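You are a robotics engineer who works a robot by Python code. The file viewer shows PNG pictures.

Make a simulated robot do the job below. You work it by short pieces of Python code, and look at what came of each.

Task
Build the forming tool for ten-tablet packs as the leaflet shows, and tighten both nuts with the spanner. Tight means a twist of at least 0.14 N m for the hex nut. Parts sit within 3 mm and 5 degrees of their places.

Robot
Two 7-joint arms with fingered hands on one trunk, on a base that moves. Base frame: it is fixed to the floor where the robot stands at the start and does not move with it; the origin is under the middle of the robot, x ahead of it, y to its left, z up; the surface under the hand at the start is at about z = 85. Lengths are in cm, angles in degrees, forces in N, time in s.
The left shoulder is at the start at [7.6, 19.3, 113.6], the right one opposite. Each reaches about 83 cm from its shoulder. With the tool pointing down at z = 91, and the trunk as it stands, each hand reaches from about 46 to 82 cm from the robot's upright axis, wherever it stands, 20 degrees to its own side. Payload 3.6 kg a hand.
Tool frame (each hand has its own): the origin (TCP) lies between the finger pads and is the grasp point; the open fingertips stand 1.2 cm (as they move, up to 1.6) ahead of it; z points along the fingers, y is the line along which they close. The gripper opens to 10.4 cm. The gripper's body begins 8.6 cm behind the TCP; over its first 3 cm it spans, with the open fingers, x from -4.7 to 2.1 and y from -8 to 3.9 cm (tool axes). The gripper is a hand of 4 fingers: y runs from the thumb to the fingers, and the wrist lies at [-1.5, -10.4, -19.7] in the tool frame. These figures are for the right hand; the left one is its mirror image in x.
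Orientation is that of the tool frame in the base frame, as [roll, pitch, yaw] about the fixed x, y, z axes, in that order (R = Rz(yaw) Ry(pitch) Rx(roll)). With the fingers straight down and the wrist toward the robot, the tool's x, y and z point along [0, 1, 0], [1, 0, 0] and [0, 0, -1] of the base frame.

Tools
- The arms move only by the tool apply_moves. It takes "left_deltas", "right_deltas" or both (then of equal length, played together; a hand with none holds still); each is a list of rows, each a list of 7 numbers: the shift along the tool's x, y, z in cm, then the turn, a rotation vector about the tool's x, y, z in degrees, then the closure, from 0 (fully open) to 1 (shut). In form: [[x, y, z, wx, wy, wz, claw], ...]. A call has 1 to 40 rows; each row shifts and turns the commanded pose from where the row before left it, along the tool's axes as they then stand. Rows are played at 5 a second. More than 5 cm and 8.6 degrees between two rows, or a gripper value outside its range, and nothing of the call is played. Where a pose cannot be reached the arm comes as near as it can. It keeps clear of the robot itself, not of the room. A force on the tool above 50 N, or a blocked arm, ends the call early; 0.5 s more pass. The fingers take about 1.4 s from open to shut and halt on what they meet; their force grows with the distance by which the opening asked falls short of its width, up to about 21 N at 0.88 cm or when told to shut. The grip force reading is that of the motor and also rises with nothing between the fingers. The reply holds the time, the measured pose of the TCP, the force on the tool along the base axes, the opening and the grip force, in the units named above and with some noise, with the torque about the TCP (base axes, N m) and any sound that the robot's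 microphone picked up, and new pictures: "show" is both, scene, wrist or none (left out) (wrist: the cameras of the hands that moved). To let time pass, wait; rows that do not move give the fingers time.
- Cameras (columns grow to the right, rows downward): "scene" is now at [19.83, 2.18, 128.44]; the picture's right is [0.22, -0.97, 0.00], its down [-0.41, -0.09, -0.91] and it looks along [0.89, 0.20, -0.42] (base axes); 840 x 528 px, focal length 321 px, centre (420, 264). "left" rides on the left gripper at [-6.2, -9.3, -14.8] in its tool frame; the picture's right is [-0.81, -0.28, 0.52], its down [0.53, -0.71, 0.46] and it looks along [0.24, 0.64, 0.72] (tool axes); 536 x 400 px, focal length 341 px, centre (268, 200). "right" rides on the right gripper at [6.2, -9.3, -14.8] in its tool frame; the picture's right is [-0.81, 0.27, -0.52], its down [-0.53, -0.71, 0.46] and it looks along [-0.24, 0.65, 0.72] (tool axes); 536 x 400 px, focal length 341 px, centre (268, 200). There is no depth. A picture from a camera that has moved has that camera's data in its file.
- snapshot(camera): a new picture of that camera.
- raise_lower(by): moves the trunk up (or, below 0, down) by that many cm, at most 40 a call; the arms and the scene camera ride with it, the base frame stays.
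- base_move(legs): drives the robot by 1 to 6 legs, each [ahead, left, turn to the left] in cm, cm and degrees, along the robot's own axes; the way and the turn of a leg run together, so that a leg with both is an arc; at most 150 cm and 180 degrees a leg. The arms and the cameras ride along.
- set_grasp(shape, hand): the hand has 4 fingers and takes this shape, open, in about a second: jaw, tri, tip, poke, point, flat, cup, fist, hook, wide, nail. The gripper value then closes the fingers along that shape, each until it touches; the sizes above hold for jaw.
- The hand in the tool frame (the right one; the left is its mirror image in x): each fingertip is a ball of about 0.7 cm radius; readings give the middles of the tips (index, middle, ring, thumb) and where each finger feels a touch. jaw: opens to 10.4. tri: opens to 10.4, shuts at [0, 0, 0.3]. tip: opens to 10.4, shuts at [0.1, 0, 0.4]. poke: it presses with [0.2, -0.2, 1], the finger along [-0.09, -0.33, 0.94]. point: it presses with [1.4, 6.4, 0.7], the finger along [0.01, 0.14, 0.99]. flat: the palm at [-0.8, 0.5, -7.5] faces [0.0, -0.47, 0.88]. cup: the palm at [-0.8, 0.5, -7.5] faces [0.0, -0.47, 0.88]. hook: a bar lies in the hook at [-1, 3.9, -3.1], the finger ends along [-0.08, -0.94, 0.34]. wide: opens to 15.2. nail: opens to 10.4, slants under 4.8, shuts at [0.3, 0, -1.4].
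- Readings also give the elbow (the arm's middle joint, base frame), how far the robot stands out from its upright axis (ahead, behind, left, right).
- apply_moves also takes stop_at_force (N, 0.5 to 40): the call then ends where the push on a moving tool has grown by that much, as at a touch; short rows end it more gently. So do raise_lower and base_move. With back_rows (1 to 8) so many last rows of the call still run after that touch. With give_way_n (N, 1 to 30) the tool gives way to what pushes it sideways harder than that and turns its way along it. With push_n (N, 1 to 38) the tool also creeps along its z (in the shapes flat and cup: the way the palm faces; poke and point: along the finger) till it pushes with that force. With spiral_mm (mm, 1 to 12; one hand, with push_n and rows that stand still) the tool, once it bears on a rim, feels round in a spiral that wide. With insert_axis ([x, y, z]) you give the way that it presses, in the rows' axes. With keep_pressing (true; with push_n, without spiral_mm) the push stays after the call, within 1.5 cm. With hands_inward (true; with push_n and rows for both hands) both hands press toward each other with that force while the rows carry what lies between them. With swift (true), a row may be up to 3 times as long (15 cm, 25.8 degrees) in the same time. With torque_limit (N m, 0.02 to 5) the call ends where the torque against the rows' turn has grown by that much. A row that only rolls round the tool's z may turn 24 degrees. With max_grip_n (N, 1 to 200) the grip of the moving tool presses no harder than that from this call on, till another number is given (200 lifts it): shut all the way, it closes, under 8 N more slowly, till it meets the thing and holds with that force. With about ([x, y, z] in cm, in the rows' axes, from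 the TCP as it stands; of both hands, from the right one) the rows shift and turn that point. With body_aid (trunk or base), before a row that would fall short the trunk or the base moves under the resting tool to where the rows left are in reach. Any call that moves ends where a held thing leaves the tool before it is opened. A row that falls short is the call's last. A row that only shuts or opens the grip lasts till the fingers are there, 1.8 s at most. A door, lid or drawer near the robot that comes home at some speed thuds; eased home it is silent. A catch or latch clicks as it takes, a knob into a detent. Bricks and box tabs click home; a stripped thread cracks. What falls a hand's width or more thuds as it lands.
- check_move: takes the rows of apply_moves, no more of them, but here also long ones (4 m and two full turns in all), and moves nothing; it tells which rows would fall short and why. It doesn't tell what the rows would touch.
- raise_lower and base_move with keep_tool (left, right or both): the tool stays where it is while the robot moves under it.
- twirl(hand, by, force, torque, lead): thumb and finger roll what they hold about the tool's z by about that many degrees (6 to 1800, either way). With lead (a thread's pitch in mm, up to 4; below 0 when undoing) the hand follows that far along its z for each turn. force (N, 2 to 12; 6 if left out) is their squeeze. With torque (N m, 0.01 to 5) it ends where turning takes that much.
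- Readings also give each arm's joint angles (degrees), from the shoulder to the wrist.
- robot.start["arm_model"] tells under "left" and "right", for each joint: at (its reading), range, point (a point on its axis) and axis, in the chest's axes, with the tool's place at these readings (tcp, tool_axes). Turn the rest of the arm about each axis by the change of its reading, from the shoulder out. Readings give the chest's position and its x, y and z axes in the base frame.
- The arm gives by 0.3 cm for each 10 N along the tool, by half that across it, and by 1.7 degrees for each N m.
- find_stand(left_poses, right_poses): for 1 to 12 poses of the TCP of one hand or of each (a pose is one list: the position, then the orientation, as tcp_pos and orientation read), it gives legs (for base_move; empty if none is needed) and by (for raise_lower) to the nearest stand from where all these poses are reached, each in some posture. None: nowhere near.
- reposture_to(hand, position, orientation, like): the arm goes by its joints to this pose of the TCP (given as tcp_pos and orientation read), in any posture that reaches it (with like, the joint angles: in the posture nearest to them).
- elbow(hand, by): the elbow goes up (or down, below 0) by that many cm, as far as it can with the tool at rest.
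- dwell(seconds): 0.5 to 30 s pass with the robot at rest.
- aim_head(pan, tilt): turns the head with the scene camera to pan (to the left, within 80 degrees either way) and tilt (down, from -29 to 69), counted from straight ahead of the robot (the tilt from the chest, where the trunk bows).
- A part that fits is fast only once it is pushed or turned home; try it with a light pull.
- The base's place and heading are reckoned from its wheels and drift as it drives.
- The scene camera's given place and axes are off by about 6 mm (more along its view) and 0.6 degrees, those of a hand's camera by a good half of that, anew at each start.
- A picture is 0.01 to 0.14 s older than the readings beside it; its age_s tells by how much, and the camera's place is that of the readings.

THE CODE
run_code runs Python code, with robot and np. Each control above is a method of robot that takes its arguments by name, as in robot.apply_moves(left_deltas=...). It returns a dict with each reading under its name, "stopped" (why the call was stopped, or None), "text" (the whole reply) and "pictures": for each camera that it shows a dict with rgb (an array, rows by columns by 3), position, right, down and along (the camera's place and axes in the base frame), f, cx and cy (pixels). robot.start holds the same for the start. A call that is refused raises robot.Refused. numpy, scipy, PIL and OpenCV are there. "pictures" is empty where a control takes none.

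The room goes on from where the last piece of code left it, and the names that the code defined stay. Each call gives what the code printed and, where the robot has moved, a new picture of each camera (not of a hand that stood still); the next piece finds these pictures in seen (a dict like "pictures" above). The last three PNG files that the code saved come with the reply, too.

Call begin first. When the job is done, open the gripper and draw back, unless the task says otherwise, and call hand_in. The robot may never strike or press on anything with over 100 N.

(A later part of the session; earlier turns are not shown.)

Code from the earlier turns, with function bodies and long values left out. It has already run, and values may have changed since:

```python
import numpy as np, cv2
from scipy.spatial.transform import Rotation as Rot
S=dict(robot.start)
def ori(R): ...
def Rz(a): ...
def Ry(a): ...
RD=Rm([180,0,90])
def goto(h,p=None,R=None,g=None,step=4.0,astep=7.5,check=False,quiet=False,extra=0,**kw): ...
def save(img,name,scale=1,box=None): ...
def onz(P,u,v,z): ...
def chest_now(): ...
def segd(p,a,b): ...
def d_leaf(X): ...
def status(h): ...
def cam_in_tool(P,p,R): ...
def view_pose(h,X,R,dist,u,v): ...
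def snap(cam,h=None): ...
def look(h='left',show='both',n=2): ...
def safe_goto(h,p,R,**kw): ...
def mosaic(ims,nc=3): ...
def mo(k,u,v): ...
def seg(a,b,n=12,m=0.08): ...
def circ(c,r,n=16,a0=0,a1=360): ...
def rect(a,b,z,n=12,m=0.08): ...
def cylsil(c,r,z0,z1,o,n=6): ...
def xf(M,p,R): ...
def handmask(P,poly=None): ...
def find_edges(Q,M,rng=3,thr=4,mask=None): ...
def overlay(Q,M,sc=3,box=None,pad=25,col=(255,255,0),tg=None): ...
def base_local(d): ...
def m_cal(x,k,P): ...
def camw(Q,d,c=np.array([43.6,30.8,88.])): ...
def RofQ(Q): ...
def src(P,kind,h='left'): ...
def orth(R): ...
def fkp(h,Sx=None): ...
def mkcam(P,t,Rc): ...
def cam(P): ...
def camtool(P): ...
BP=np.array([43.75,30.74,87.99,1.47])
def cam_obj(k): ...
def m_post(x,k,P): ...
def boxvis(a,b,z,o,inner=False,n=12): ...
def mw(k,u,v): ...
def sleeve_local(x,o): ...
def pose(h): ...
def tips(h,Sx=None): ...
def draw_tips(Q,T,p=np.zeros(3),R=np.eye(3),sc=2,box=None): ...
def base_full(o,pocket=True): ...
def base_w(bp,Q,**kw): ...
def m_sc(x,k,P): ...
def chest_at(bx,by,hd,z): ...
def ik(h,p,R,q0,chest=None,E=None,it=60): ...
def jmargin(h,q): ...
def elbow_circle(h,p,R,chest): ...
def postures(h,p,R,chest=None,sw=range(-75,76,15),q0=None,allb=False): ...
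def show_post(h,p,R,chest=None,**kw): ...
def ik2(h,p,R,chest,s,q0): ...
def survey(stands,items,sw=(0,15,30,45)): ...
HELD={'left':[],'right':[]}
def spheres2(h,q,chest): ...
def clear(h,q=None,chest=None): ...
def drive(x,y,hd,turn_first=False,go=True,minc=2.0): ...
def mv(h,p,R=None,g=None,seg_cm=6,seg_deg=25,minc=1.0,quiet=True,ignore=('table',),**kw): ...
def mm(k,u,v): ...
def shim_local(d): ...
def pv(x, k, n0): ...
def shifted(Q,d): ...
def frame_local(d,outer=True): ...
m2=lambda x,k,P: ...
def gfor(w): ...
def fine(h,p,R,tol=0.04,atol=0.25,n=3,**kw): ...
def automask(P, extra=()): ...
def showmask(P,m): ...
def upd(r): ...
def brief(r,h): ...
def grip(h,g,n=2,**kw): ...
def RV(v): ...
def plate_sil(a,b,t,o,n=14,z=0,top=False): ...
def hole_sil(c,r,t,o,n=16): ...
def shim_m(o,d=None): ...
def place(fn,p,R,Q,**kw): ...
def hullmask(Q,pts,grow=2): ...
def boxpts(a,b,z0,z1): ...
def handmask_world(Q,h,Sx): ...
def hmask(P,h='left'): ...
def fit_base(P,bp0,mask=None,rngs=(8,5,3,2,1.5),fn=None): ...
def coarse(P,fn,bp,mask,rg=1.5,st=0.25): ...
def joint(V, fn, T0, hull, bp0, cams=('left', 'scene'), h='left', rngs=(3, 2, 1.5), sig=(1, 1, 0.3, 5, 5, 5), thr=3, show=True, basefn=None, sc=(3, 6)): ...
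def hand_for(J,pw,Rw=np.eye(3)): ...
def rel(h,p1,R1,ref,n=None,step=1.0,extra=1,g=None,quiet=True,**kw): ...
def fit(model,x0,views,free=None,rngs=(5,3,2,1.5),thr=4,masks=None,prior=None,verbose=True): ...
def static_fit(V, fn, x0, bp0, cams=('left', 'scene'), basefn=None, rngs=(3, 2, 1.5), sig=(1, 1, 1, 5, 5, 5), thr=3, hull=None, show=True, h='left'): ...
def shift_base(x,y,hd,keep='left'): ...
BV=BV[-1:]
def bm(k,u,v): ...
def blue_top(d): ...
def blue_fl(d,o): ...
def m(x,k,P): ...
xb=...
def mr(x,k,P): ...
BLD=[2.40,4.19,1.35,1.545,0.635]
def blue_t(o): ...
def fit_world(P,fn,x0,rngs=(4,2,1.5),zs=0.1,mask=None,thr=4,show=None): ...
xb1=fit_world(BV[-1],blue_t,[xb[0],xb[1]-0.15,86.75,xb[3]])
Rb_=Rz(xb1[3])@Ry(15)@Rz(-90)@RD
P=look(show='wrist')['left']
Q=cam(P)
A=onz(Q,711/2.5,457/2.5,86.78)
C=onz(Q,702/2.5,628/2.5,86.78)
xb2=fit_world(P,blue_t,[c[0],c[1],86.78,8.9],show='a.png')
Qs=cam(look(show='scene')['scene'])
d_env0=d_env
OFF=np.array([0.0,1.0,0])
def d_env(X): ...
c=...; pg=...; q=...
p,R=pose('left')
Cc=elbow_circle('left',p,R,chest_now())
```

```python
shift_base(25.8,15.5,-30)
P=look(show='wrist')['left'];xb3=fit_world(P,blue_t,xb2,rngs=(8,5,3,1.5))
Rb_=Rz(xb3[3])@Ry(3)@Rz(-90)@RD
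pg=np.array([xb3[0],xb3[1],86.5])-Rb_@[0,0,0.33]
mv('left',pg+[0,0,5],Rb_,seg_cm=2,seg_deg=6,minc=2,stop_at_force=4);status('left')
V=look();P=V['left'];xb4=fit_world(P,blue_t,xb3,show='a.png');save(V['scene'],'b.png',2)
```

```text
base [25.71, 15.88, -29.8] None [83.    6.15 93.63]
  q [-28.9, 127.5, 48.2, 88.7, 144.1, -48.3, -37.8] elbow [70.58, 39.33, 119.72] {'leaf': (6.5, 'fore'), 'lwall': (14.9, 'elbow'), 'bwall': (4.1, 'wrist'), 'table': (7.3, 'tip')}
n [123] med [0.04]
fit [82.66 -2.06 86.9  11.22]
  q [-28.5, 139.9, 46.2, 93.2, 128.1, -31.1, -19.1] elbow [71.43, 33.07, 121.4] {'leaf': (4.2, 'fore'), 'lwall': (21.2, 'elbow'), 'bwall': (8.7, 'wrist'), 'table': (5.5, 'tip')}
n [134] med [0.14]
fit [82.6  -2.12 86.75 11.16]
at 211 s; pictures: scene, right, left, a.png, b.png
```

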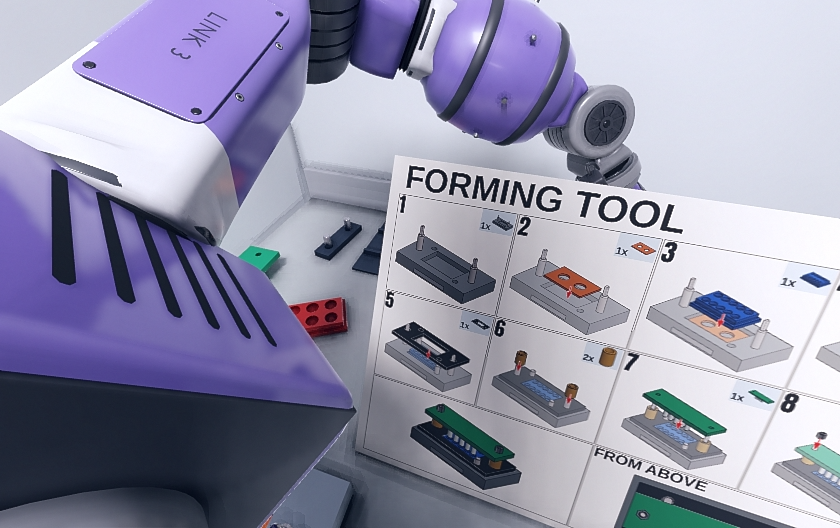

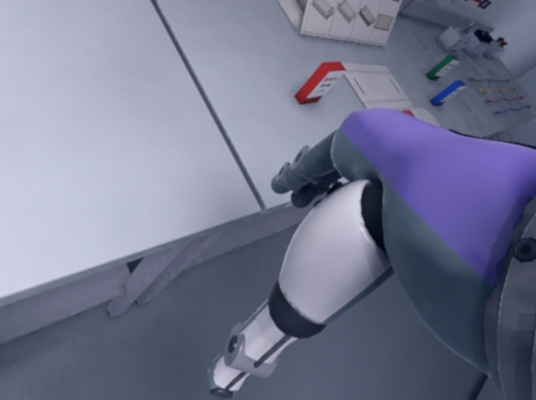

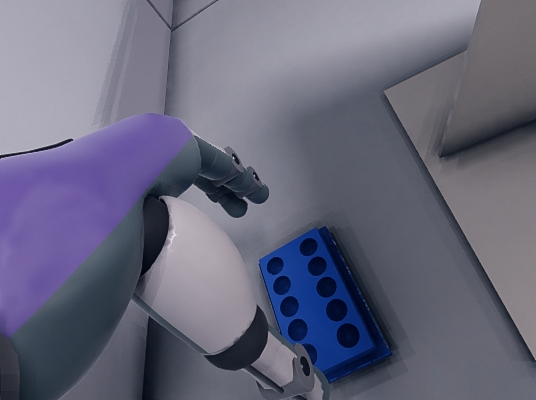

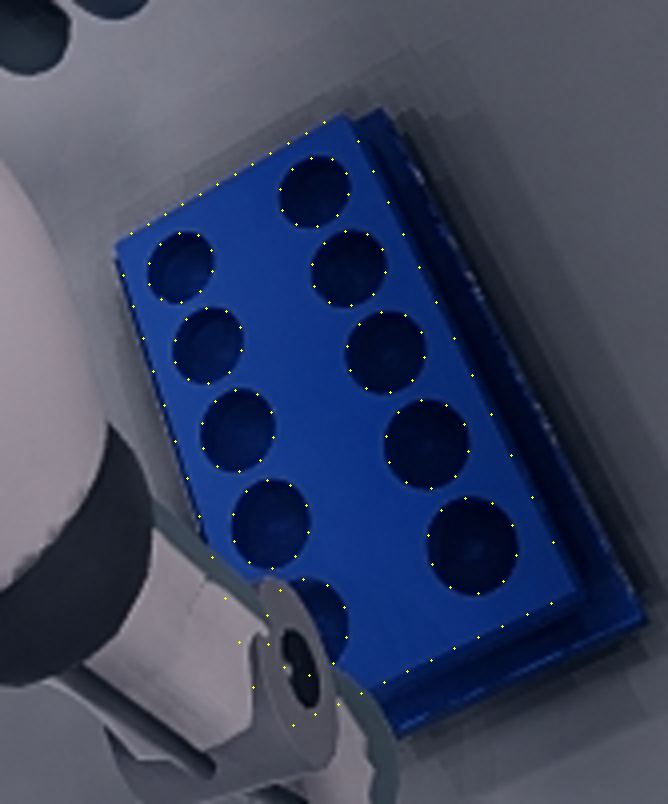

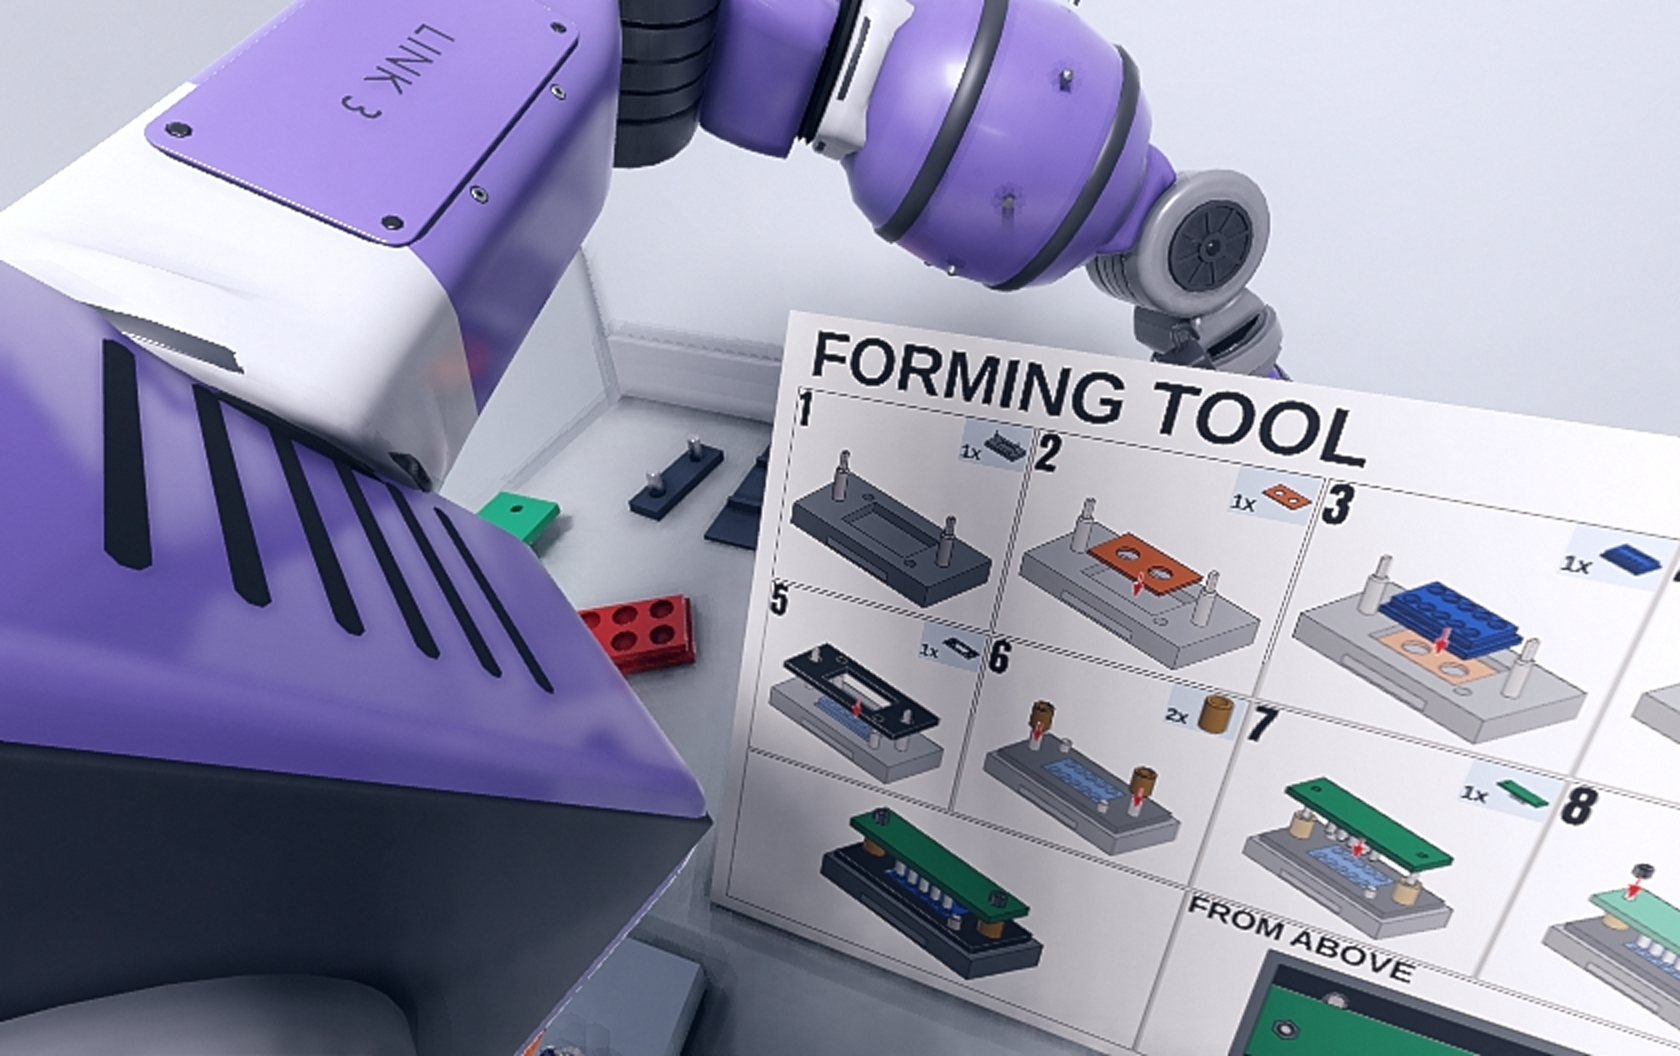

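```python
pg=np.array([xb4[0],xb4[1],86.48])-Rb_@[0,0,0.33]
mv('left',pg+[0,0,2],Rb_,seg_cm=1.5,minc=1.5,stop_at_force=4);status('left')
P=look(show='wrist')['left'];xb5=fit_world(P,blue_t,xb4)
if np.linalg.norm(xb5[:2]-xb4[:2])<0.3:
    pg=np.array([xb5[0],xb5[1],86.48])-Rb_@[0,0,0.33]
    r=mv('left',pg,Rb_,seg_cm=1.1,minc=1.5,stop_at_force=3,step=0.4,quiet=False);status('left')
    if r:
        grip('left',1.0,3,max_grip_n=10)
        Pa=look(show='wrist')['left']
        goto('left',pose('left')[0]+[0,0,2],step=0.5,extra=2);status('left')
        Pb=look(show='wrist')['left'];save(mosaic([Pa,Pb],2),'a.png',1.8)
```

```text
q [-31.4, 140.7, 45.2, 93.2, 126.7, -27.9, -18.7] elbow [71.73, 32.27, 120.51] {'leaf': (3.7, 'fore'), 'lwall': (21.8, 'elbow'), 'bwall': (8.9, 'wrist'), 'table': (2.6, 'tip')}
n [110] med [0.14]
fit [82.61 -2.16 86.78 11.22]
left fk [82.56 -2.24 86.85] [179.65   2.9   10.88] F [0.4, 0.5, 0.4] T [-0.02, 0.04, 0.0] open 9.27 gf 0.2 touch None stopped None []
  q [-34.3, 140.7, 45.4, 92.8, 125.8, -25.6, -19.8] elbow [71.84, 32.13, 119.14] {'leaf': (3.7, 'fore'), 'lwall': (22.0, 'elbow'), 'bwall': (7.7, 'hand3'), 'table': (0.7, 'tip')}
left fk [82.52 -2.3  86.84] [179.69   2.87  10.78] F [-0.2, -0.4, -0.6] T [-0.01, -0.01, -0.03] open 7.81 gf 10.2 touch [[-0.86, 4.19, 0.35], [0.88, 4.21, 0.38], None, [0.0, -4.1, 0.3]] stopped None []
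left fk [82.57 -2.25 88.85] [179.6    2.88  10.91] F [-0.1, -0.1, -2.7] T [0.02, 0.01, 0.0] open 7.82 gf 10.0 touch [[-0.9, 4.06, 0.4], [0.96, 4.13, 0.45], None, [0.04, -4.34, 0.34]] stopped None []
  q [-32.0, 140.2, 46.0, 93.3, 126.2, -27.8, -19.1] elbow [71.8, 32.58, 120.13] {'leaf': (3.7, 'fore'), 'lwall': (21.6, 'elbow'), 'bwall': (8.9, 'wrist'), 'table': (2.6, 'tip')}
at 220 s; pictures: scene, left, a.png
```

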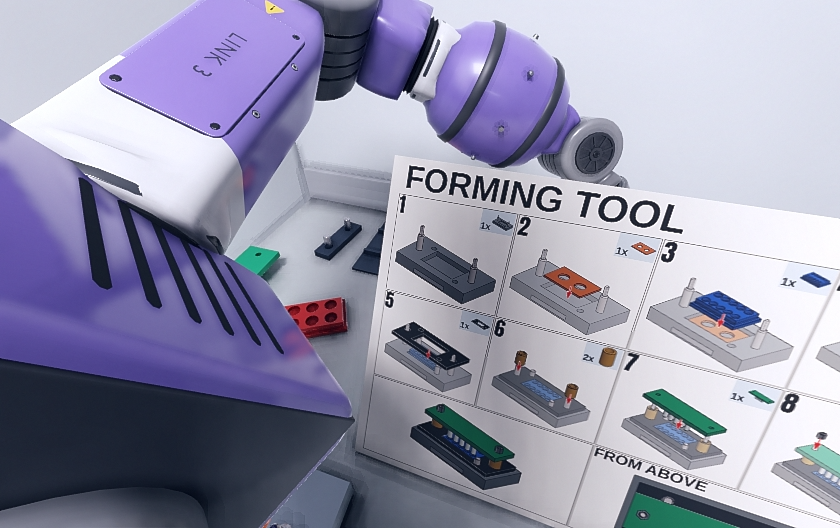

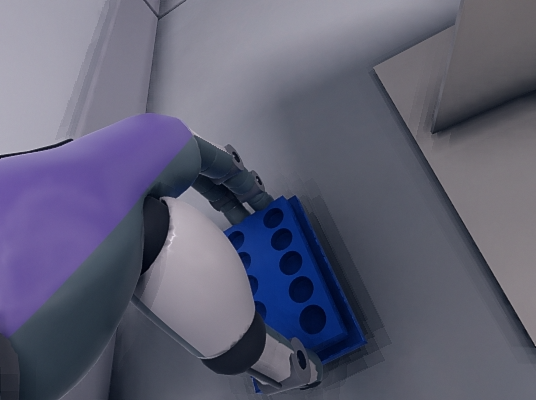

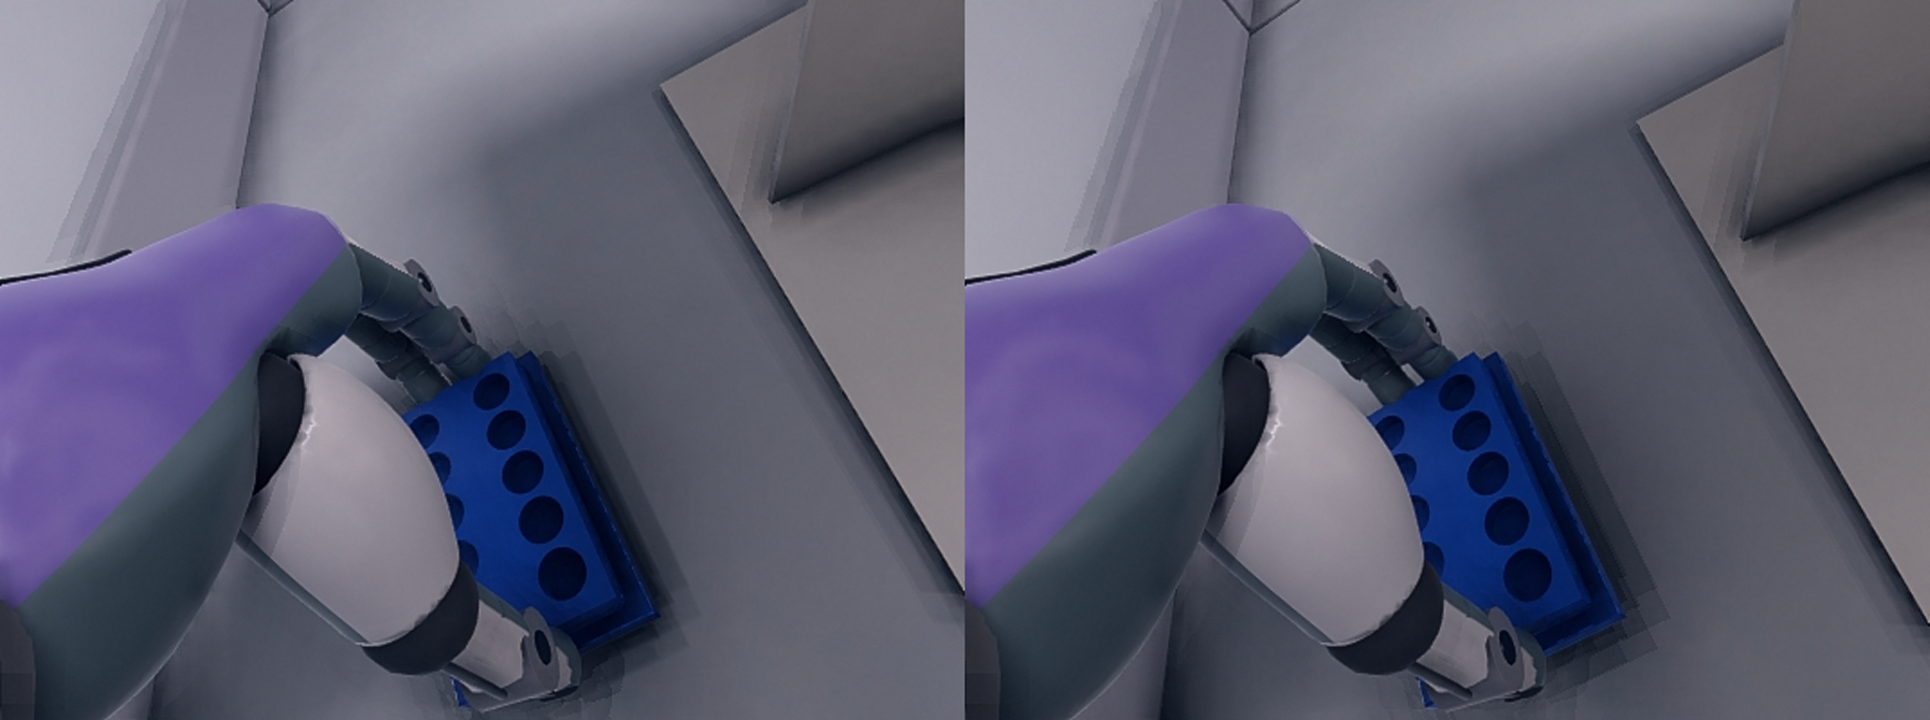

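```python
HELD['left']=[([sx*2.85,sy*4.55,1.5],0.4) for sx in(1,-1) for sy in(1,-1)]
T_bl_R=Rb_.T@Rz(xb5[3]);T_bl_t=Rb_.T@(np.array(xb5[:3])-pg)
ok=mv('left',[83,2,93],seg_cm=3,minc=2) and mv('left',[83,12,95],seg_cm=3,minc=2);status('left')
if ok:
    shift_base(25.5,6,-29)
    ok=mv('left',[83,24,98],seg_cm=4,minc=2);status('left')
if ok:
    shift_base(25.5,-1,S['robot x, y, heading'][2]);shift_base(25.5,-1,-10)
    ok=mv('left',[80,35,102],Rz(-55)@RD,minc=2);status('left')
print(S.get('left_touch'),S['left_opening'])
```

```text
q [-16.2, 114.8, 43.4, 103.3, 124.0, -45.7, -28.2] elbow [66.96, 46.07, 119.47] {'leaf': (4.6, 'hand4'), 'lwall': (8.2, 'elbow'), 'bwall': (8.4, 'wrist'), 'table': (8.0, 'held')}
base [25.61, 5.56, -29.0] None [82.88 11.9  94.94]
  q [-9.0, 99.5, 41.7, 102.7, 121.0, -58.9, -37.0] elbow [62.02, 42.12, 114.87] {'leaf': (3.4, 'fore'), 'lwall': (12.0, 'elbow'), 'bwall': (8.6, 'wrist'), 'table': (7.9, 'held')}
  q [1.8, 83.6, 47.9, 93.8, 115.7, -84.7, -46.2] elbow [57.73, 45.64, 108.64] {'leaf': (9.1, 'hand4'), 'lwall': (8.8, 'elbow'), 'bwall': (8.5, 'wrist'), 'table': (10.8, 'held')}
base [25.38, -1.39, -28.8] None [82.98 24.03 98.04]
  q [4.1, 79.8, 51.6, 84.9, 112.9, -94.9, -54.4] elbow [56.78, 38.98, 107.35] {'leaf': (6.9, 'fore'), 'lwall': (15.0, 'elbow'), 'bwall': (8.4, 'wrist'), 'table': (10.9, 'held')}
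base [25.25, -1.14, -10.4] None [83.31 23.23 97.9 ]
  q [-19.0, 117.8, 43.3, 76.2, 146.1, -71.1, -70.1] elbow [55.63, 39.88, 119.72] {'leaf': (8.2, 'fore'), 'lwall': (14.4, 'elbow'), 'bwall': (8.0, 'wrist'), 'table': (10.8, 'held')}
  q [6.5, 97.2, 37.8, 82.9, 121.9, -76.9, -47.2] elbow [47.18, 45.91, 115.07] {'leaf': (13.8, 'hand4'), 'lwall': (8.6, 'elbow'), 'bwall': (11.7, 'hand3'), 'table': (15.0, 'held')}
[[-0.95, 4.11, 0.38], [0.89, 4.12, 0.48], None, [0.08, -4.23, 0.27]] 7.74
at 237 s; pictures: scene, right, left
```

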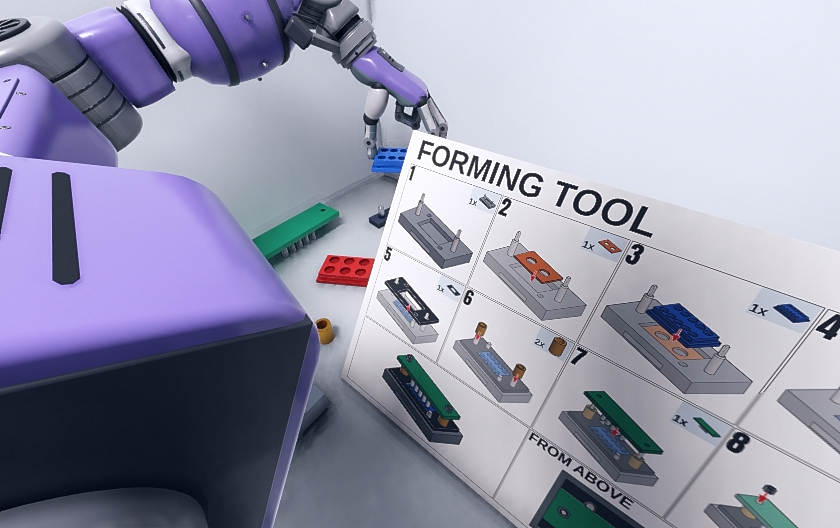

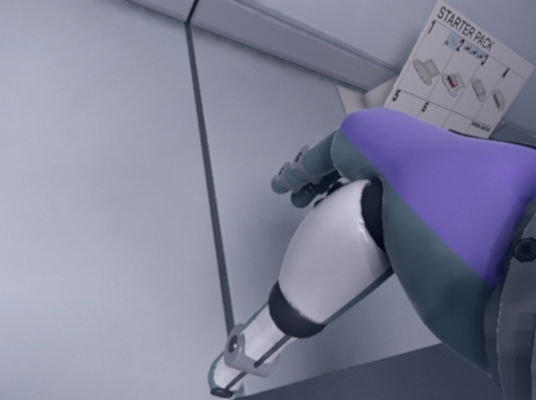

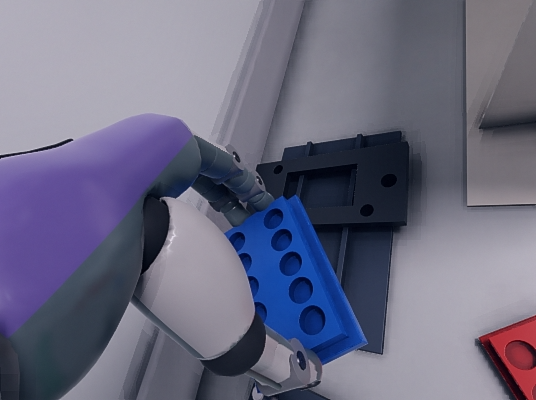

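```python
drive(-5,-1,S['robot x, y, heading'][2]);status('left')
upd(robot.aim_head(pan=38,tilt=42))
mv('left',[46,34,101],Rz(-45)@RD)
V=look();P=V['left'];p,R=fkp('left',P['S'])
H_bl=boxpts(2.85,4.55,-1.75,0);mk=hmask(P)|hullmask(cam(P),(H_bl@T_bl_R.T+T_bl_t)@R.T+p,3)
b=coarse(P,base_full,BP,mk,rg=2.5);b=fit_base(P,b,mk,rngs=(5,3,2,1.5));print(b)
J=joint(V,blue_t,(T_bl_t,T_bl_R),H_bl,b,rngs=(4,3,2,1.5))
```

```text
drive clearance {('left', 'leaf'): (4.9, 'fing'), ('left', 'lwall'): (8.5, 'elbow'), ('left', 'bwall'): (11.7, 'hand3')}
base [-5.27, -0.58, -10.7] None []
  q [6.6, 97.1, 37.8, 83.2, 121.6, -76.7, -46.5] elbow [16.01, 45.92, 115.11] {'leaf': (11.0, 'fing'), 'lwall': (7.8, 'elbow'), 'bwall': (42.5, 'hand3'), 'table': (15.0, 'held')}
n [101] med [0.11]
[43.65 31.68 87.98  2.49]
n [110, 173, 71, 118] med [0.11 0.1  0.2  0.21]
base [43.65 31.67 87.96  2.49 -0.06 -0.  ] part in tool [ 0.12 -0.08  0.24] [ 0.16 -2.69 -0.31] sd [0.01 0.01 0.02 0.18 0.28 0.12]
part in base [ 2.43  2.33 12.8 ] [ 0.28 -0.11 42.63] cam [-0.05  0.07  0.   -0.07 -0.03  0.09]
at 242 s; pictures: scene, right, left, a.png, b.png
```

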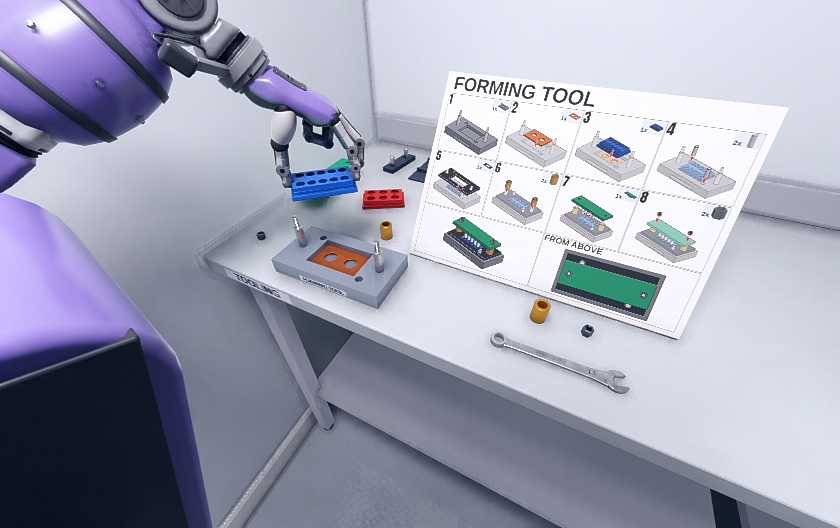

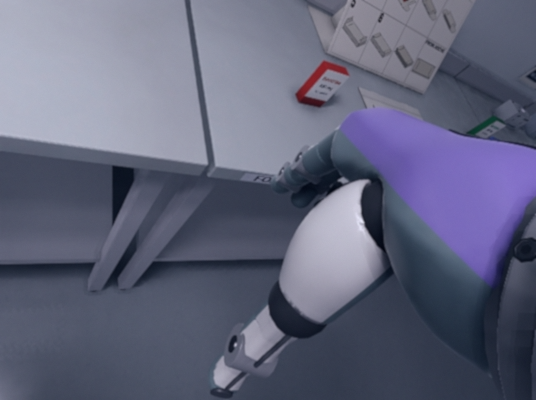

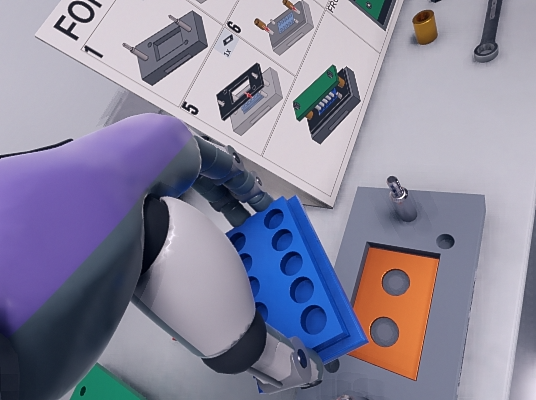

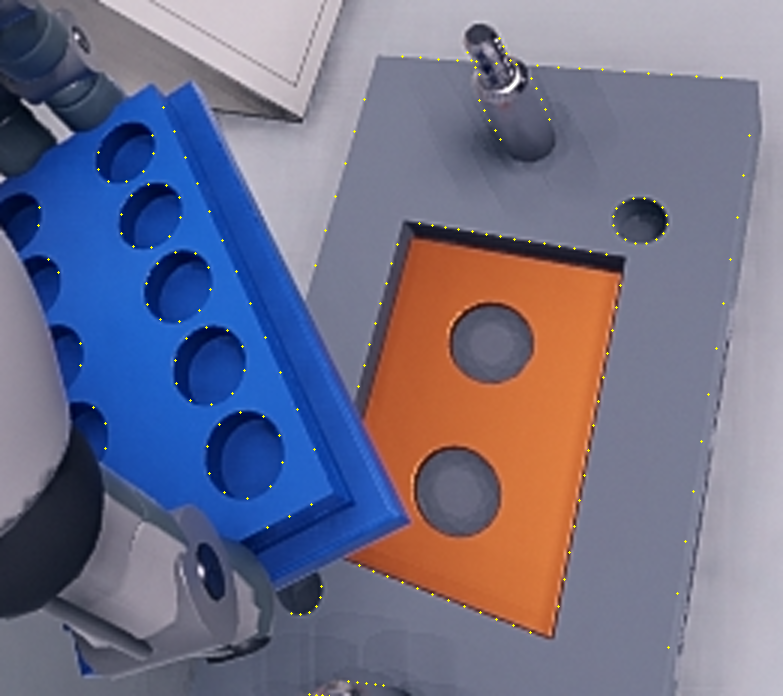

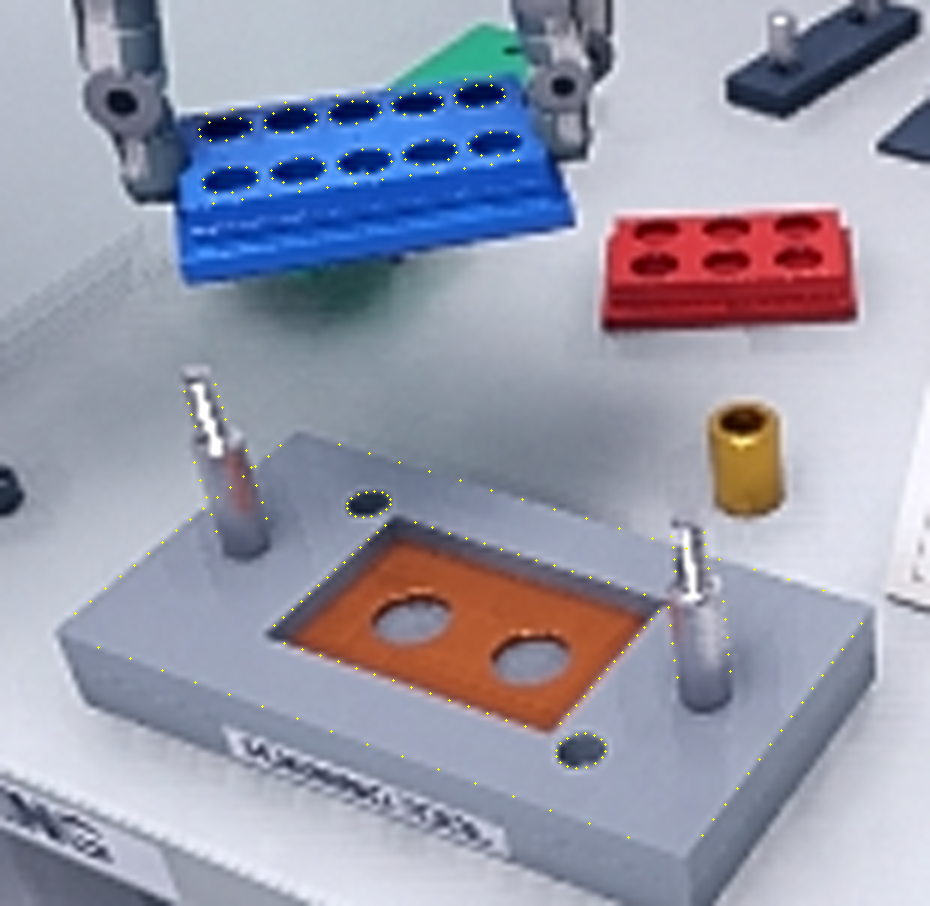

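```python
def shim_in(o):
    return np.vstack([boxvis(2.84,4.54,0,o,True,14),circ([0,2,-0.1],1.08,16),circ([0,-2,-0.1],1.08,16)])
Js=static_fit(V,shim_in,[0,0,-0.85,0,0,0],J['bp'],sig=(.1,.1,1,3,3,2),show=False)
Jb=J
p1,R1=hand_for(J,[0,-19.5,11],Rz(30));print(p1,ori(R1))
if mv('left',[43.5,27,101],R1) and mv('left',p1,R1):
    status('left')
    p2,_=hand_for(J,[0,-19.5,-3+1.75+1.5],Rz(30))
    if mv('left',p2,R1,stop_at_force=4):
        r=goto('left',p2-[0,0,1.9],R1,step=0.25,stop_at_force=2.5,show='both')
```

```text
n [116, 173, 56, 54] med [0.11 0.09 0.25 0.19]
base [43.65 31.67 87.97  2.5  -0.02  0.02] part in tool [-3.08 -0.01 13.84] [-0.09 -1.44  0.28] sd [0.01 0.01 0.03 0.41 0.48 0.26]
part in base [ 0.05  0.11 -0.8 ] [-1.02  0.98 -0.29] cam [-0.05  0.05  0.03 -0.04  0.09  0.07]
[44.44 12.07 99.22] [179.78   0.33  32.18]
  q [1.3, 113.8, 35.3, 119.1, 115.2, -45.3, -9.3] elbow [20.35, 42.51, 121.78] {'leaf': (8.9, 'held'), 'lwall': (11.5, 'elbow'), 'bwall': (47.3, 'hand3'), 'table': (12.3, 'held')}
left fk [44.55 12.06 87.  ] [179.63   0.11  32.04] F [-0.2, 0.7, -1.7] T [-0.05, -0.04, -0.03] open 7.79 gf 9.8 touch [[-0.91, 4.15, 0.33], [0.87, 4.12, 0.39], None, [0.03, -4.33, 0.3]] stopped stopped in row 8 (left hand): the force on the tool changed by as much as was asked; the commanded pose now lies on the row's line, as far along as the tool got []
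at 254 s; pictures: scene, left
```

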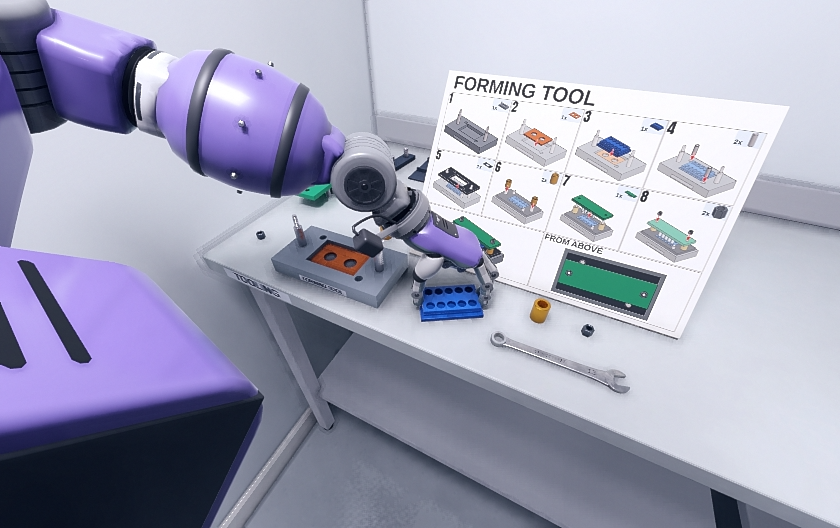

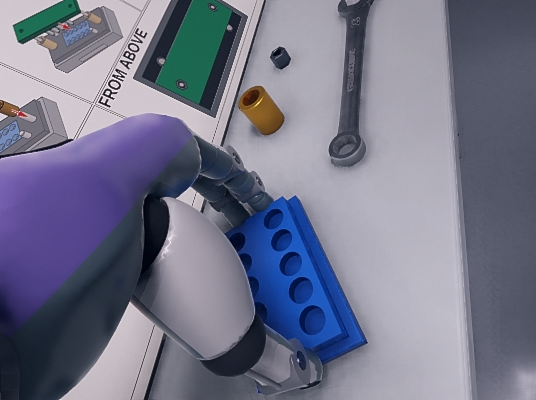

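```python
goto('left',pose('left')[0]-[0,0,0.05],quiet=True)
p,R=pose('left');c=p+R@Jb['T'][0];xbl=np.array([c[0],c[1],86.78,ori(R@Jb['T'][1])[2]]);print(xbl)
grip('left',gfor(9.6),3);HELD['left']=[]
mv('left',p+[0,0,8],step=1.5);W1=look()
Rg=Rz(xbl[3])@RD
mv('left',[c[0],c[1],96],Rg,g=gfor(6.6));mv('left',[c[0],c[1],91],Rg);status('left')
W2=look();xbl=fit_world(W2['left'],blue_t,xbl,show='a.png')
```

```text
[44.64 12.18 86.78 32.43]
left fk [44.49 12.07 86.84] [179.65   0.19  32.03] F [-0.7, -0.1, 0.4] T [-0.01, -0.01, -0.01] open 9.6 gf 0.2 touch None stopped None []
  q [-19.3, 136.1, 44.7, 131.0, 68.2, -80.8, 127.3] elbow [29.23, 33.21, 124.12] {'leaf': (5.7, 'tip'), 'lwall': (21.2, 'elbow'), 'bwall': (45.3, 'fing'), 'table': (4.9, 'tip')}
n [107] med [0.16]
fit [44.54 12.09 86.77 32.09]
at 265 s; pictures: scene, left, a.png
```

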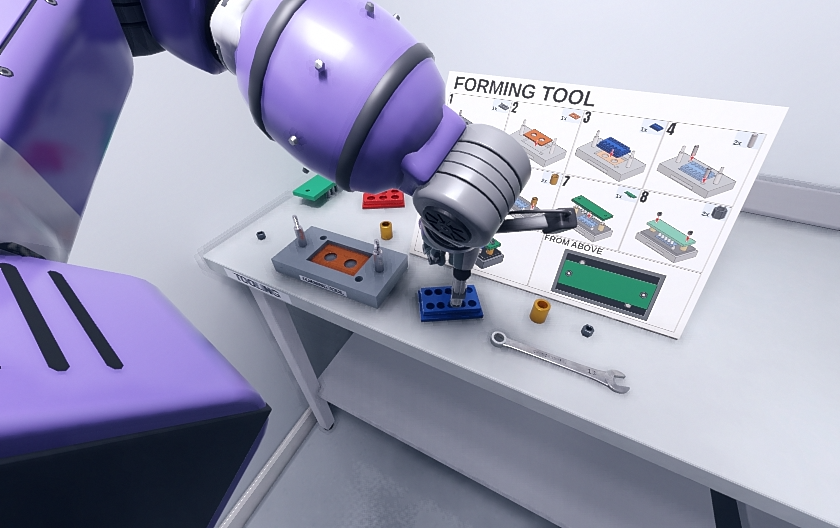

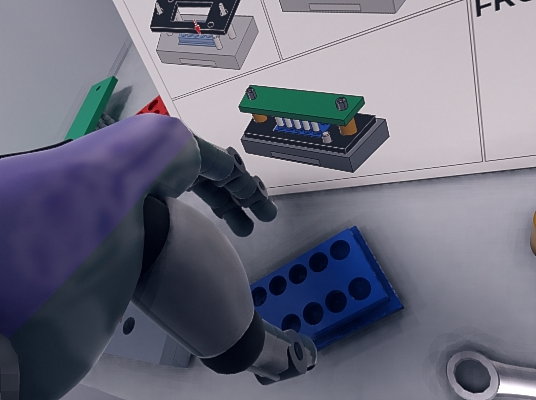

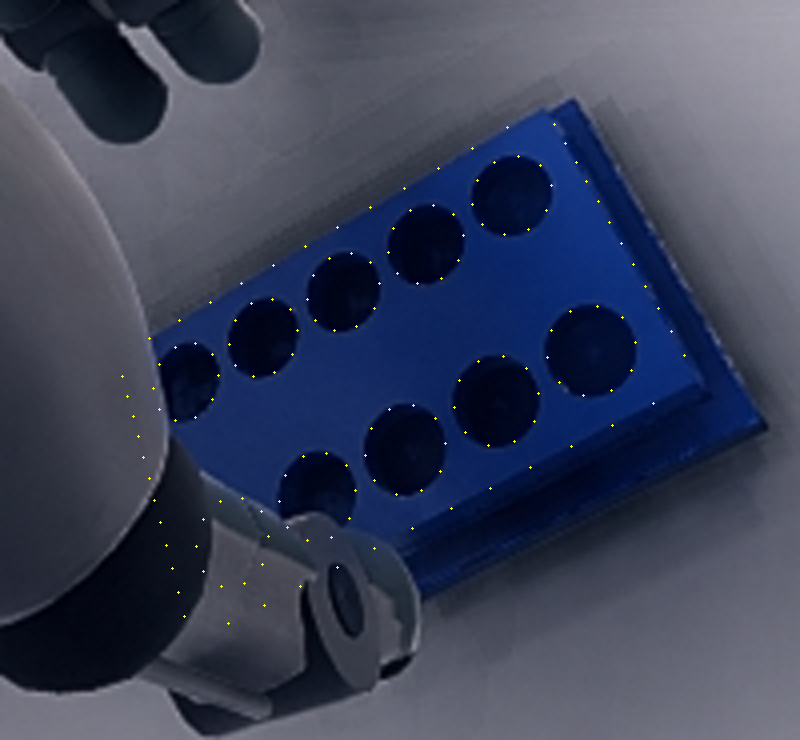

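```python
Rg=Rz(xbl[3])@RD;pg=np.array([xbl[0],xbl[1],86.58+0.33])
mv('left',pg+[0,0,1.5],Rg,stop_at_force=4);r=mv('left',pg,Rg,step=0.4,stop_at_force=3,quiet=False)
if r:
    grip('left',1.0,3,max_grip_n=10)
    p,R=pose('left');T_bl=(R.T@(xbl[:3]-p),R.T@Rz(xbl[3]));print(T_bl[0])
    goto('left',p+[0,0,2],step=0.5,extra=2)
    HELD['left']=[([sx*4.55,sy*2.85,1.9],0.4) for sx in(1,-1) for sy in(1,-1)]
    mv('left',[44,13,99]);mv('left',[42.5,34,99],Rz(2.5)@RD);status('left')
    upd(robot.aim_head(pan=50,tilt=42))
    V=look();J=joint(V,blue_t,T_bl,H_bl,Jb['bp'],rngs=(5,3,2,1.5))
```

```text
left fk [44.54 12.25 86.75] [180.    -0.38 122.19] F [-0.5, -0.5, 0.8] T [0.02, 0.01, 0.02] open 6.58 gf 0.0 touch None stopped None []
left fk [44.58 12.28 86.85] [179.85  -0.31 122.31] F [-0.6, -0.3, 1.5] T [0.01, -0.08, 0.0] open 4.17 gf 9.7 touch [[-0.82, 2.32, 0.53], [0.63, 2.73, 1.1], None, [0.02, -2.51, 0.22]] stopped None []
[-0.14 -0.14  0.08]
left fk [44.6  12.27 88.77] [-179.96   -0.33  122.26] F [0.3, -0.1, -1.9] T [0.0, 0.01, -0.01] open 4.09 gf 10.7 touch [[-0.82, 2.2, 0.44], [0.68, 2.7, 1.06], None, [-0.02, -2.64, 0.24]] stopped None []
  q [8.6, 72.1, 52.3, 125.7, 70.1, -90.6, 31.3] elbow [10.22, 46.99, 103.15] {'leaf': (13.0, 'held'), 'lwall': (7.2, 'elbow'), 'bwall': (49.1, 'hand3'), 'table': (11.6, 'held')}
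n [99, 174, 71, 77] med [0.07 0.07 0.21 0.21]
base [43.81 31.6  87.87  2.54 -0.01  0.  ] part in tool [-0.17 -0.16  0.06] [ 0.91  2.14 -0.92] sd [0.01 0.02 0.03 0.28 0.27 0.16]
part in base [-1.2   2.41 11.01] [2.08 0.63 0.8 ] cam [ 0.09 -0.02 -0.05 -0.13  0.   -0.04]
at 278 s; pictures: scene, left, a.png, b.png
```

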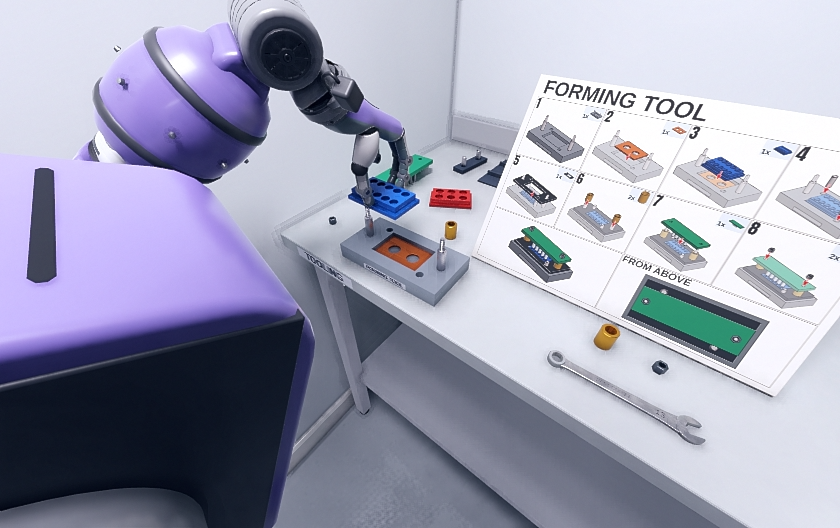

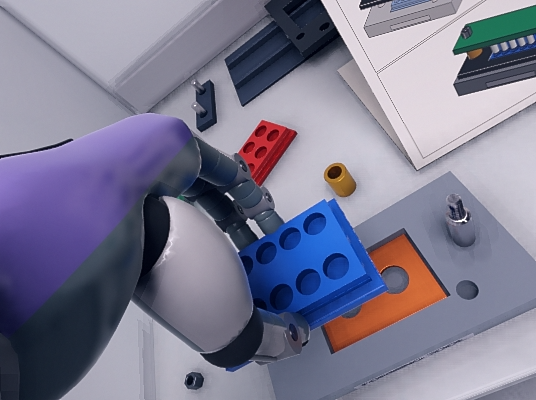

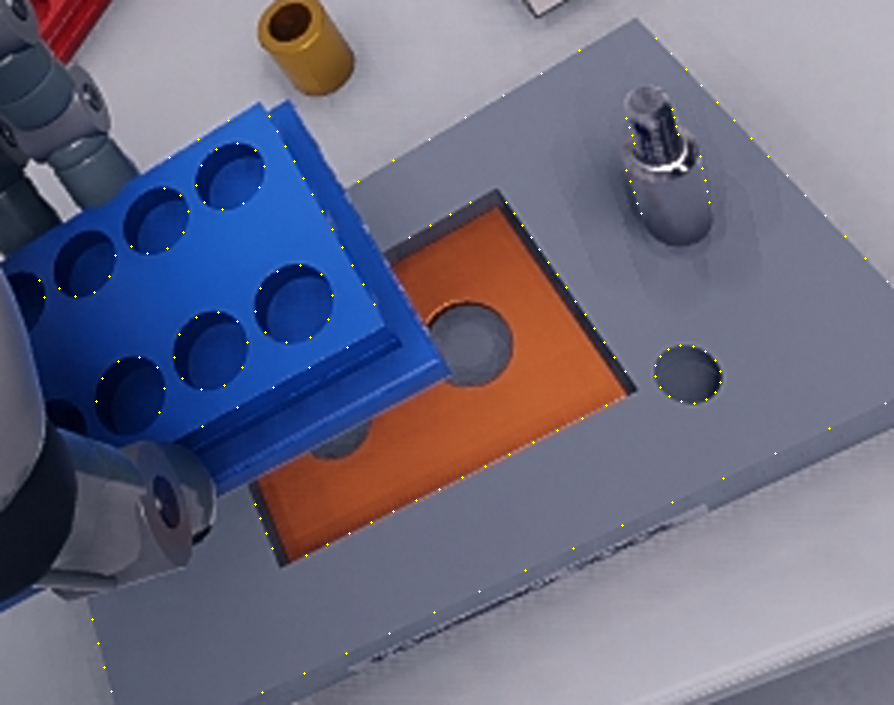

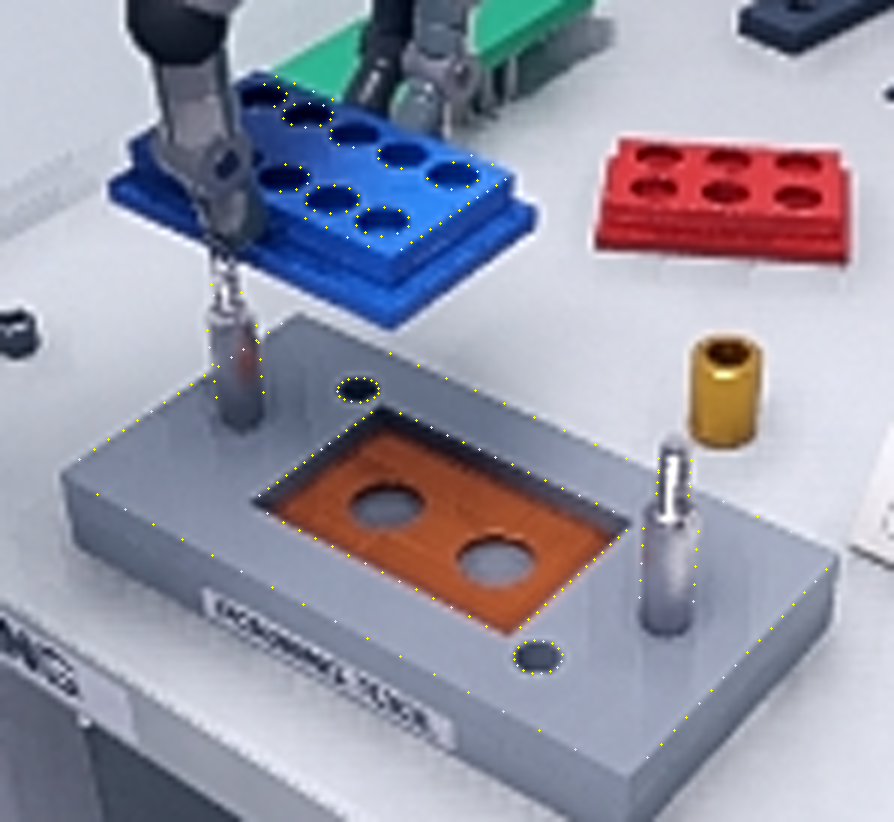

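```python
p,R=J['hand'];t,Rp=J['T'];Ps=[V['left'],V['scene']]
def m(x,k,P):
    Q=cam(P) if k==0 else camw(cam(P),np.array([0.09,-0.02,-0.05,-0.13,0,-0.04]),p)
    return Q,place(lambda o:np.vstack([plate_sil(x[0],x[1],x[2]-x[3],o,12,z=x[2])]),p+R@t,R@Rp,Q)
mk=[hmask(P)|hullmask(cam(P),(boxpts(2.4,4.2,-0.9,0)@Rp.T+t)@R.T+p,1) for P in Ps]
xfl=fit(m,[2.85,4.55,-1.0,-1.8],Ps,masks=mk,rngs=(3,2,1.5));print(xfl,fit.sd)
def servo(J,fn,hull,pw,Rw=np.eye(3),n=3,tol=0.035,sig=(.03,.03,.03,.4,.4,.4),force=3,show=True,basefn=None,atol=0.5,thr=3,cams=('left','scene')):
    global V
    for i in range(n):
        r=rel('left',*hand_for(J,pw,Rw),J['hand'],step=0.8,stop_at_force=force)
        V=look();J=joint(V,fn,J['T'],hull,J['bp'],sig=sig,show=show,rngs=(4,3,2,1.5),basefn=basefn,thr=thr,cams=cams)
        e=J['pw']-pw;a=Rot.from_matrix(J['Rw']@Rw.T).as_rotvec(degrees=True)
        if r['stopped'] or (np.abs(e[:2]).max()<tol and abs(e[2])<0.15 and np.abs(a).max()<atol):break
    return J
mv('left',*hand_for(J,[0,0,8.5]));J['hand']=pose('left')
J=servo(J,blue_t,H_bl,np.array([0,0,2.3]))
```

```text
n [17, 23] med [0.27 0.03]
[ 2.9   4.57 -1.12 -1.66] [0.02 0.01 0.07 0.02]
n [61, 82, 71, 76] med [0.12 0.07 0.21 0.2 ]
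base [43.78 31.66 87.83  2.6   0.03 -0.01] part in tool [-0.16 -0.16  0.07] [0.33 0.59 0.58] sd [0.01 0.01 0.02 0.22 0.24 0.14]
part in base [ 0.13 -0.05  2.38] [ 0.44  0.25 -0.83] cam [ 0.04  0.01 -0.06 -0.09  0.07  0.09]
n [64, 81, 71, 74] med [0.11 0.08 0.21 0.18]
base [43.8  31.63 87.88  2.56  0.06 -0.07] part in tool [-0.15 -0.15  0.07] [0.06 0.21 0.05] sd [0.01 0.01 0.02 0.22 0.24 0.14]
part in base [ 0.01 -0.03  2.31] [ 0.21 -0.04  0.13] cam [ 0.06 -0.02 -0.02 -0.06  0.06  0.07]
at 283 s; pictures: scene, left, a.png, b.png
```

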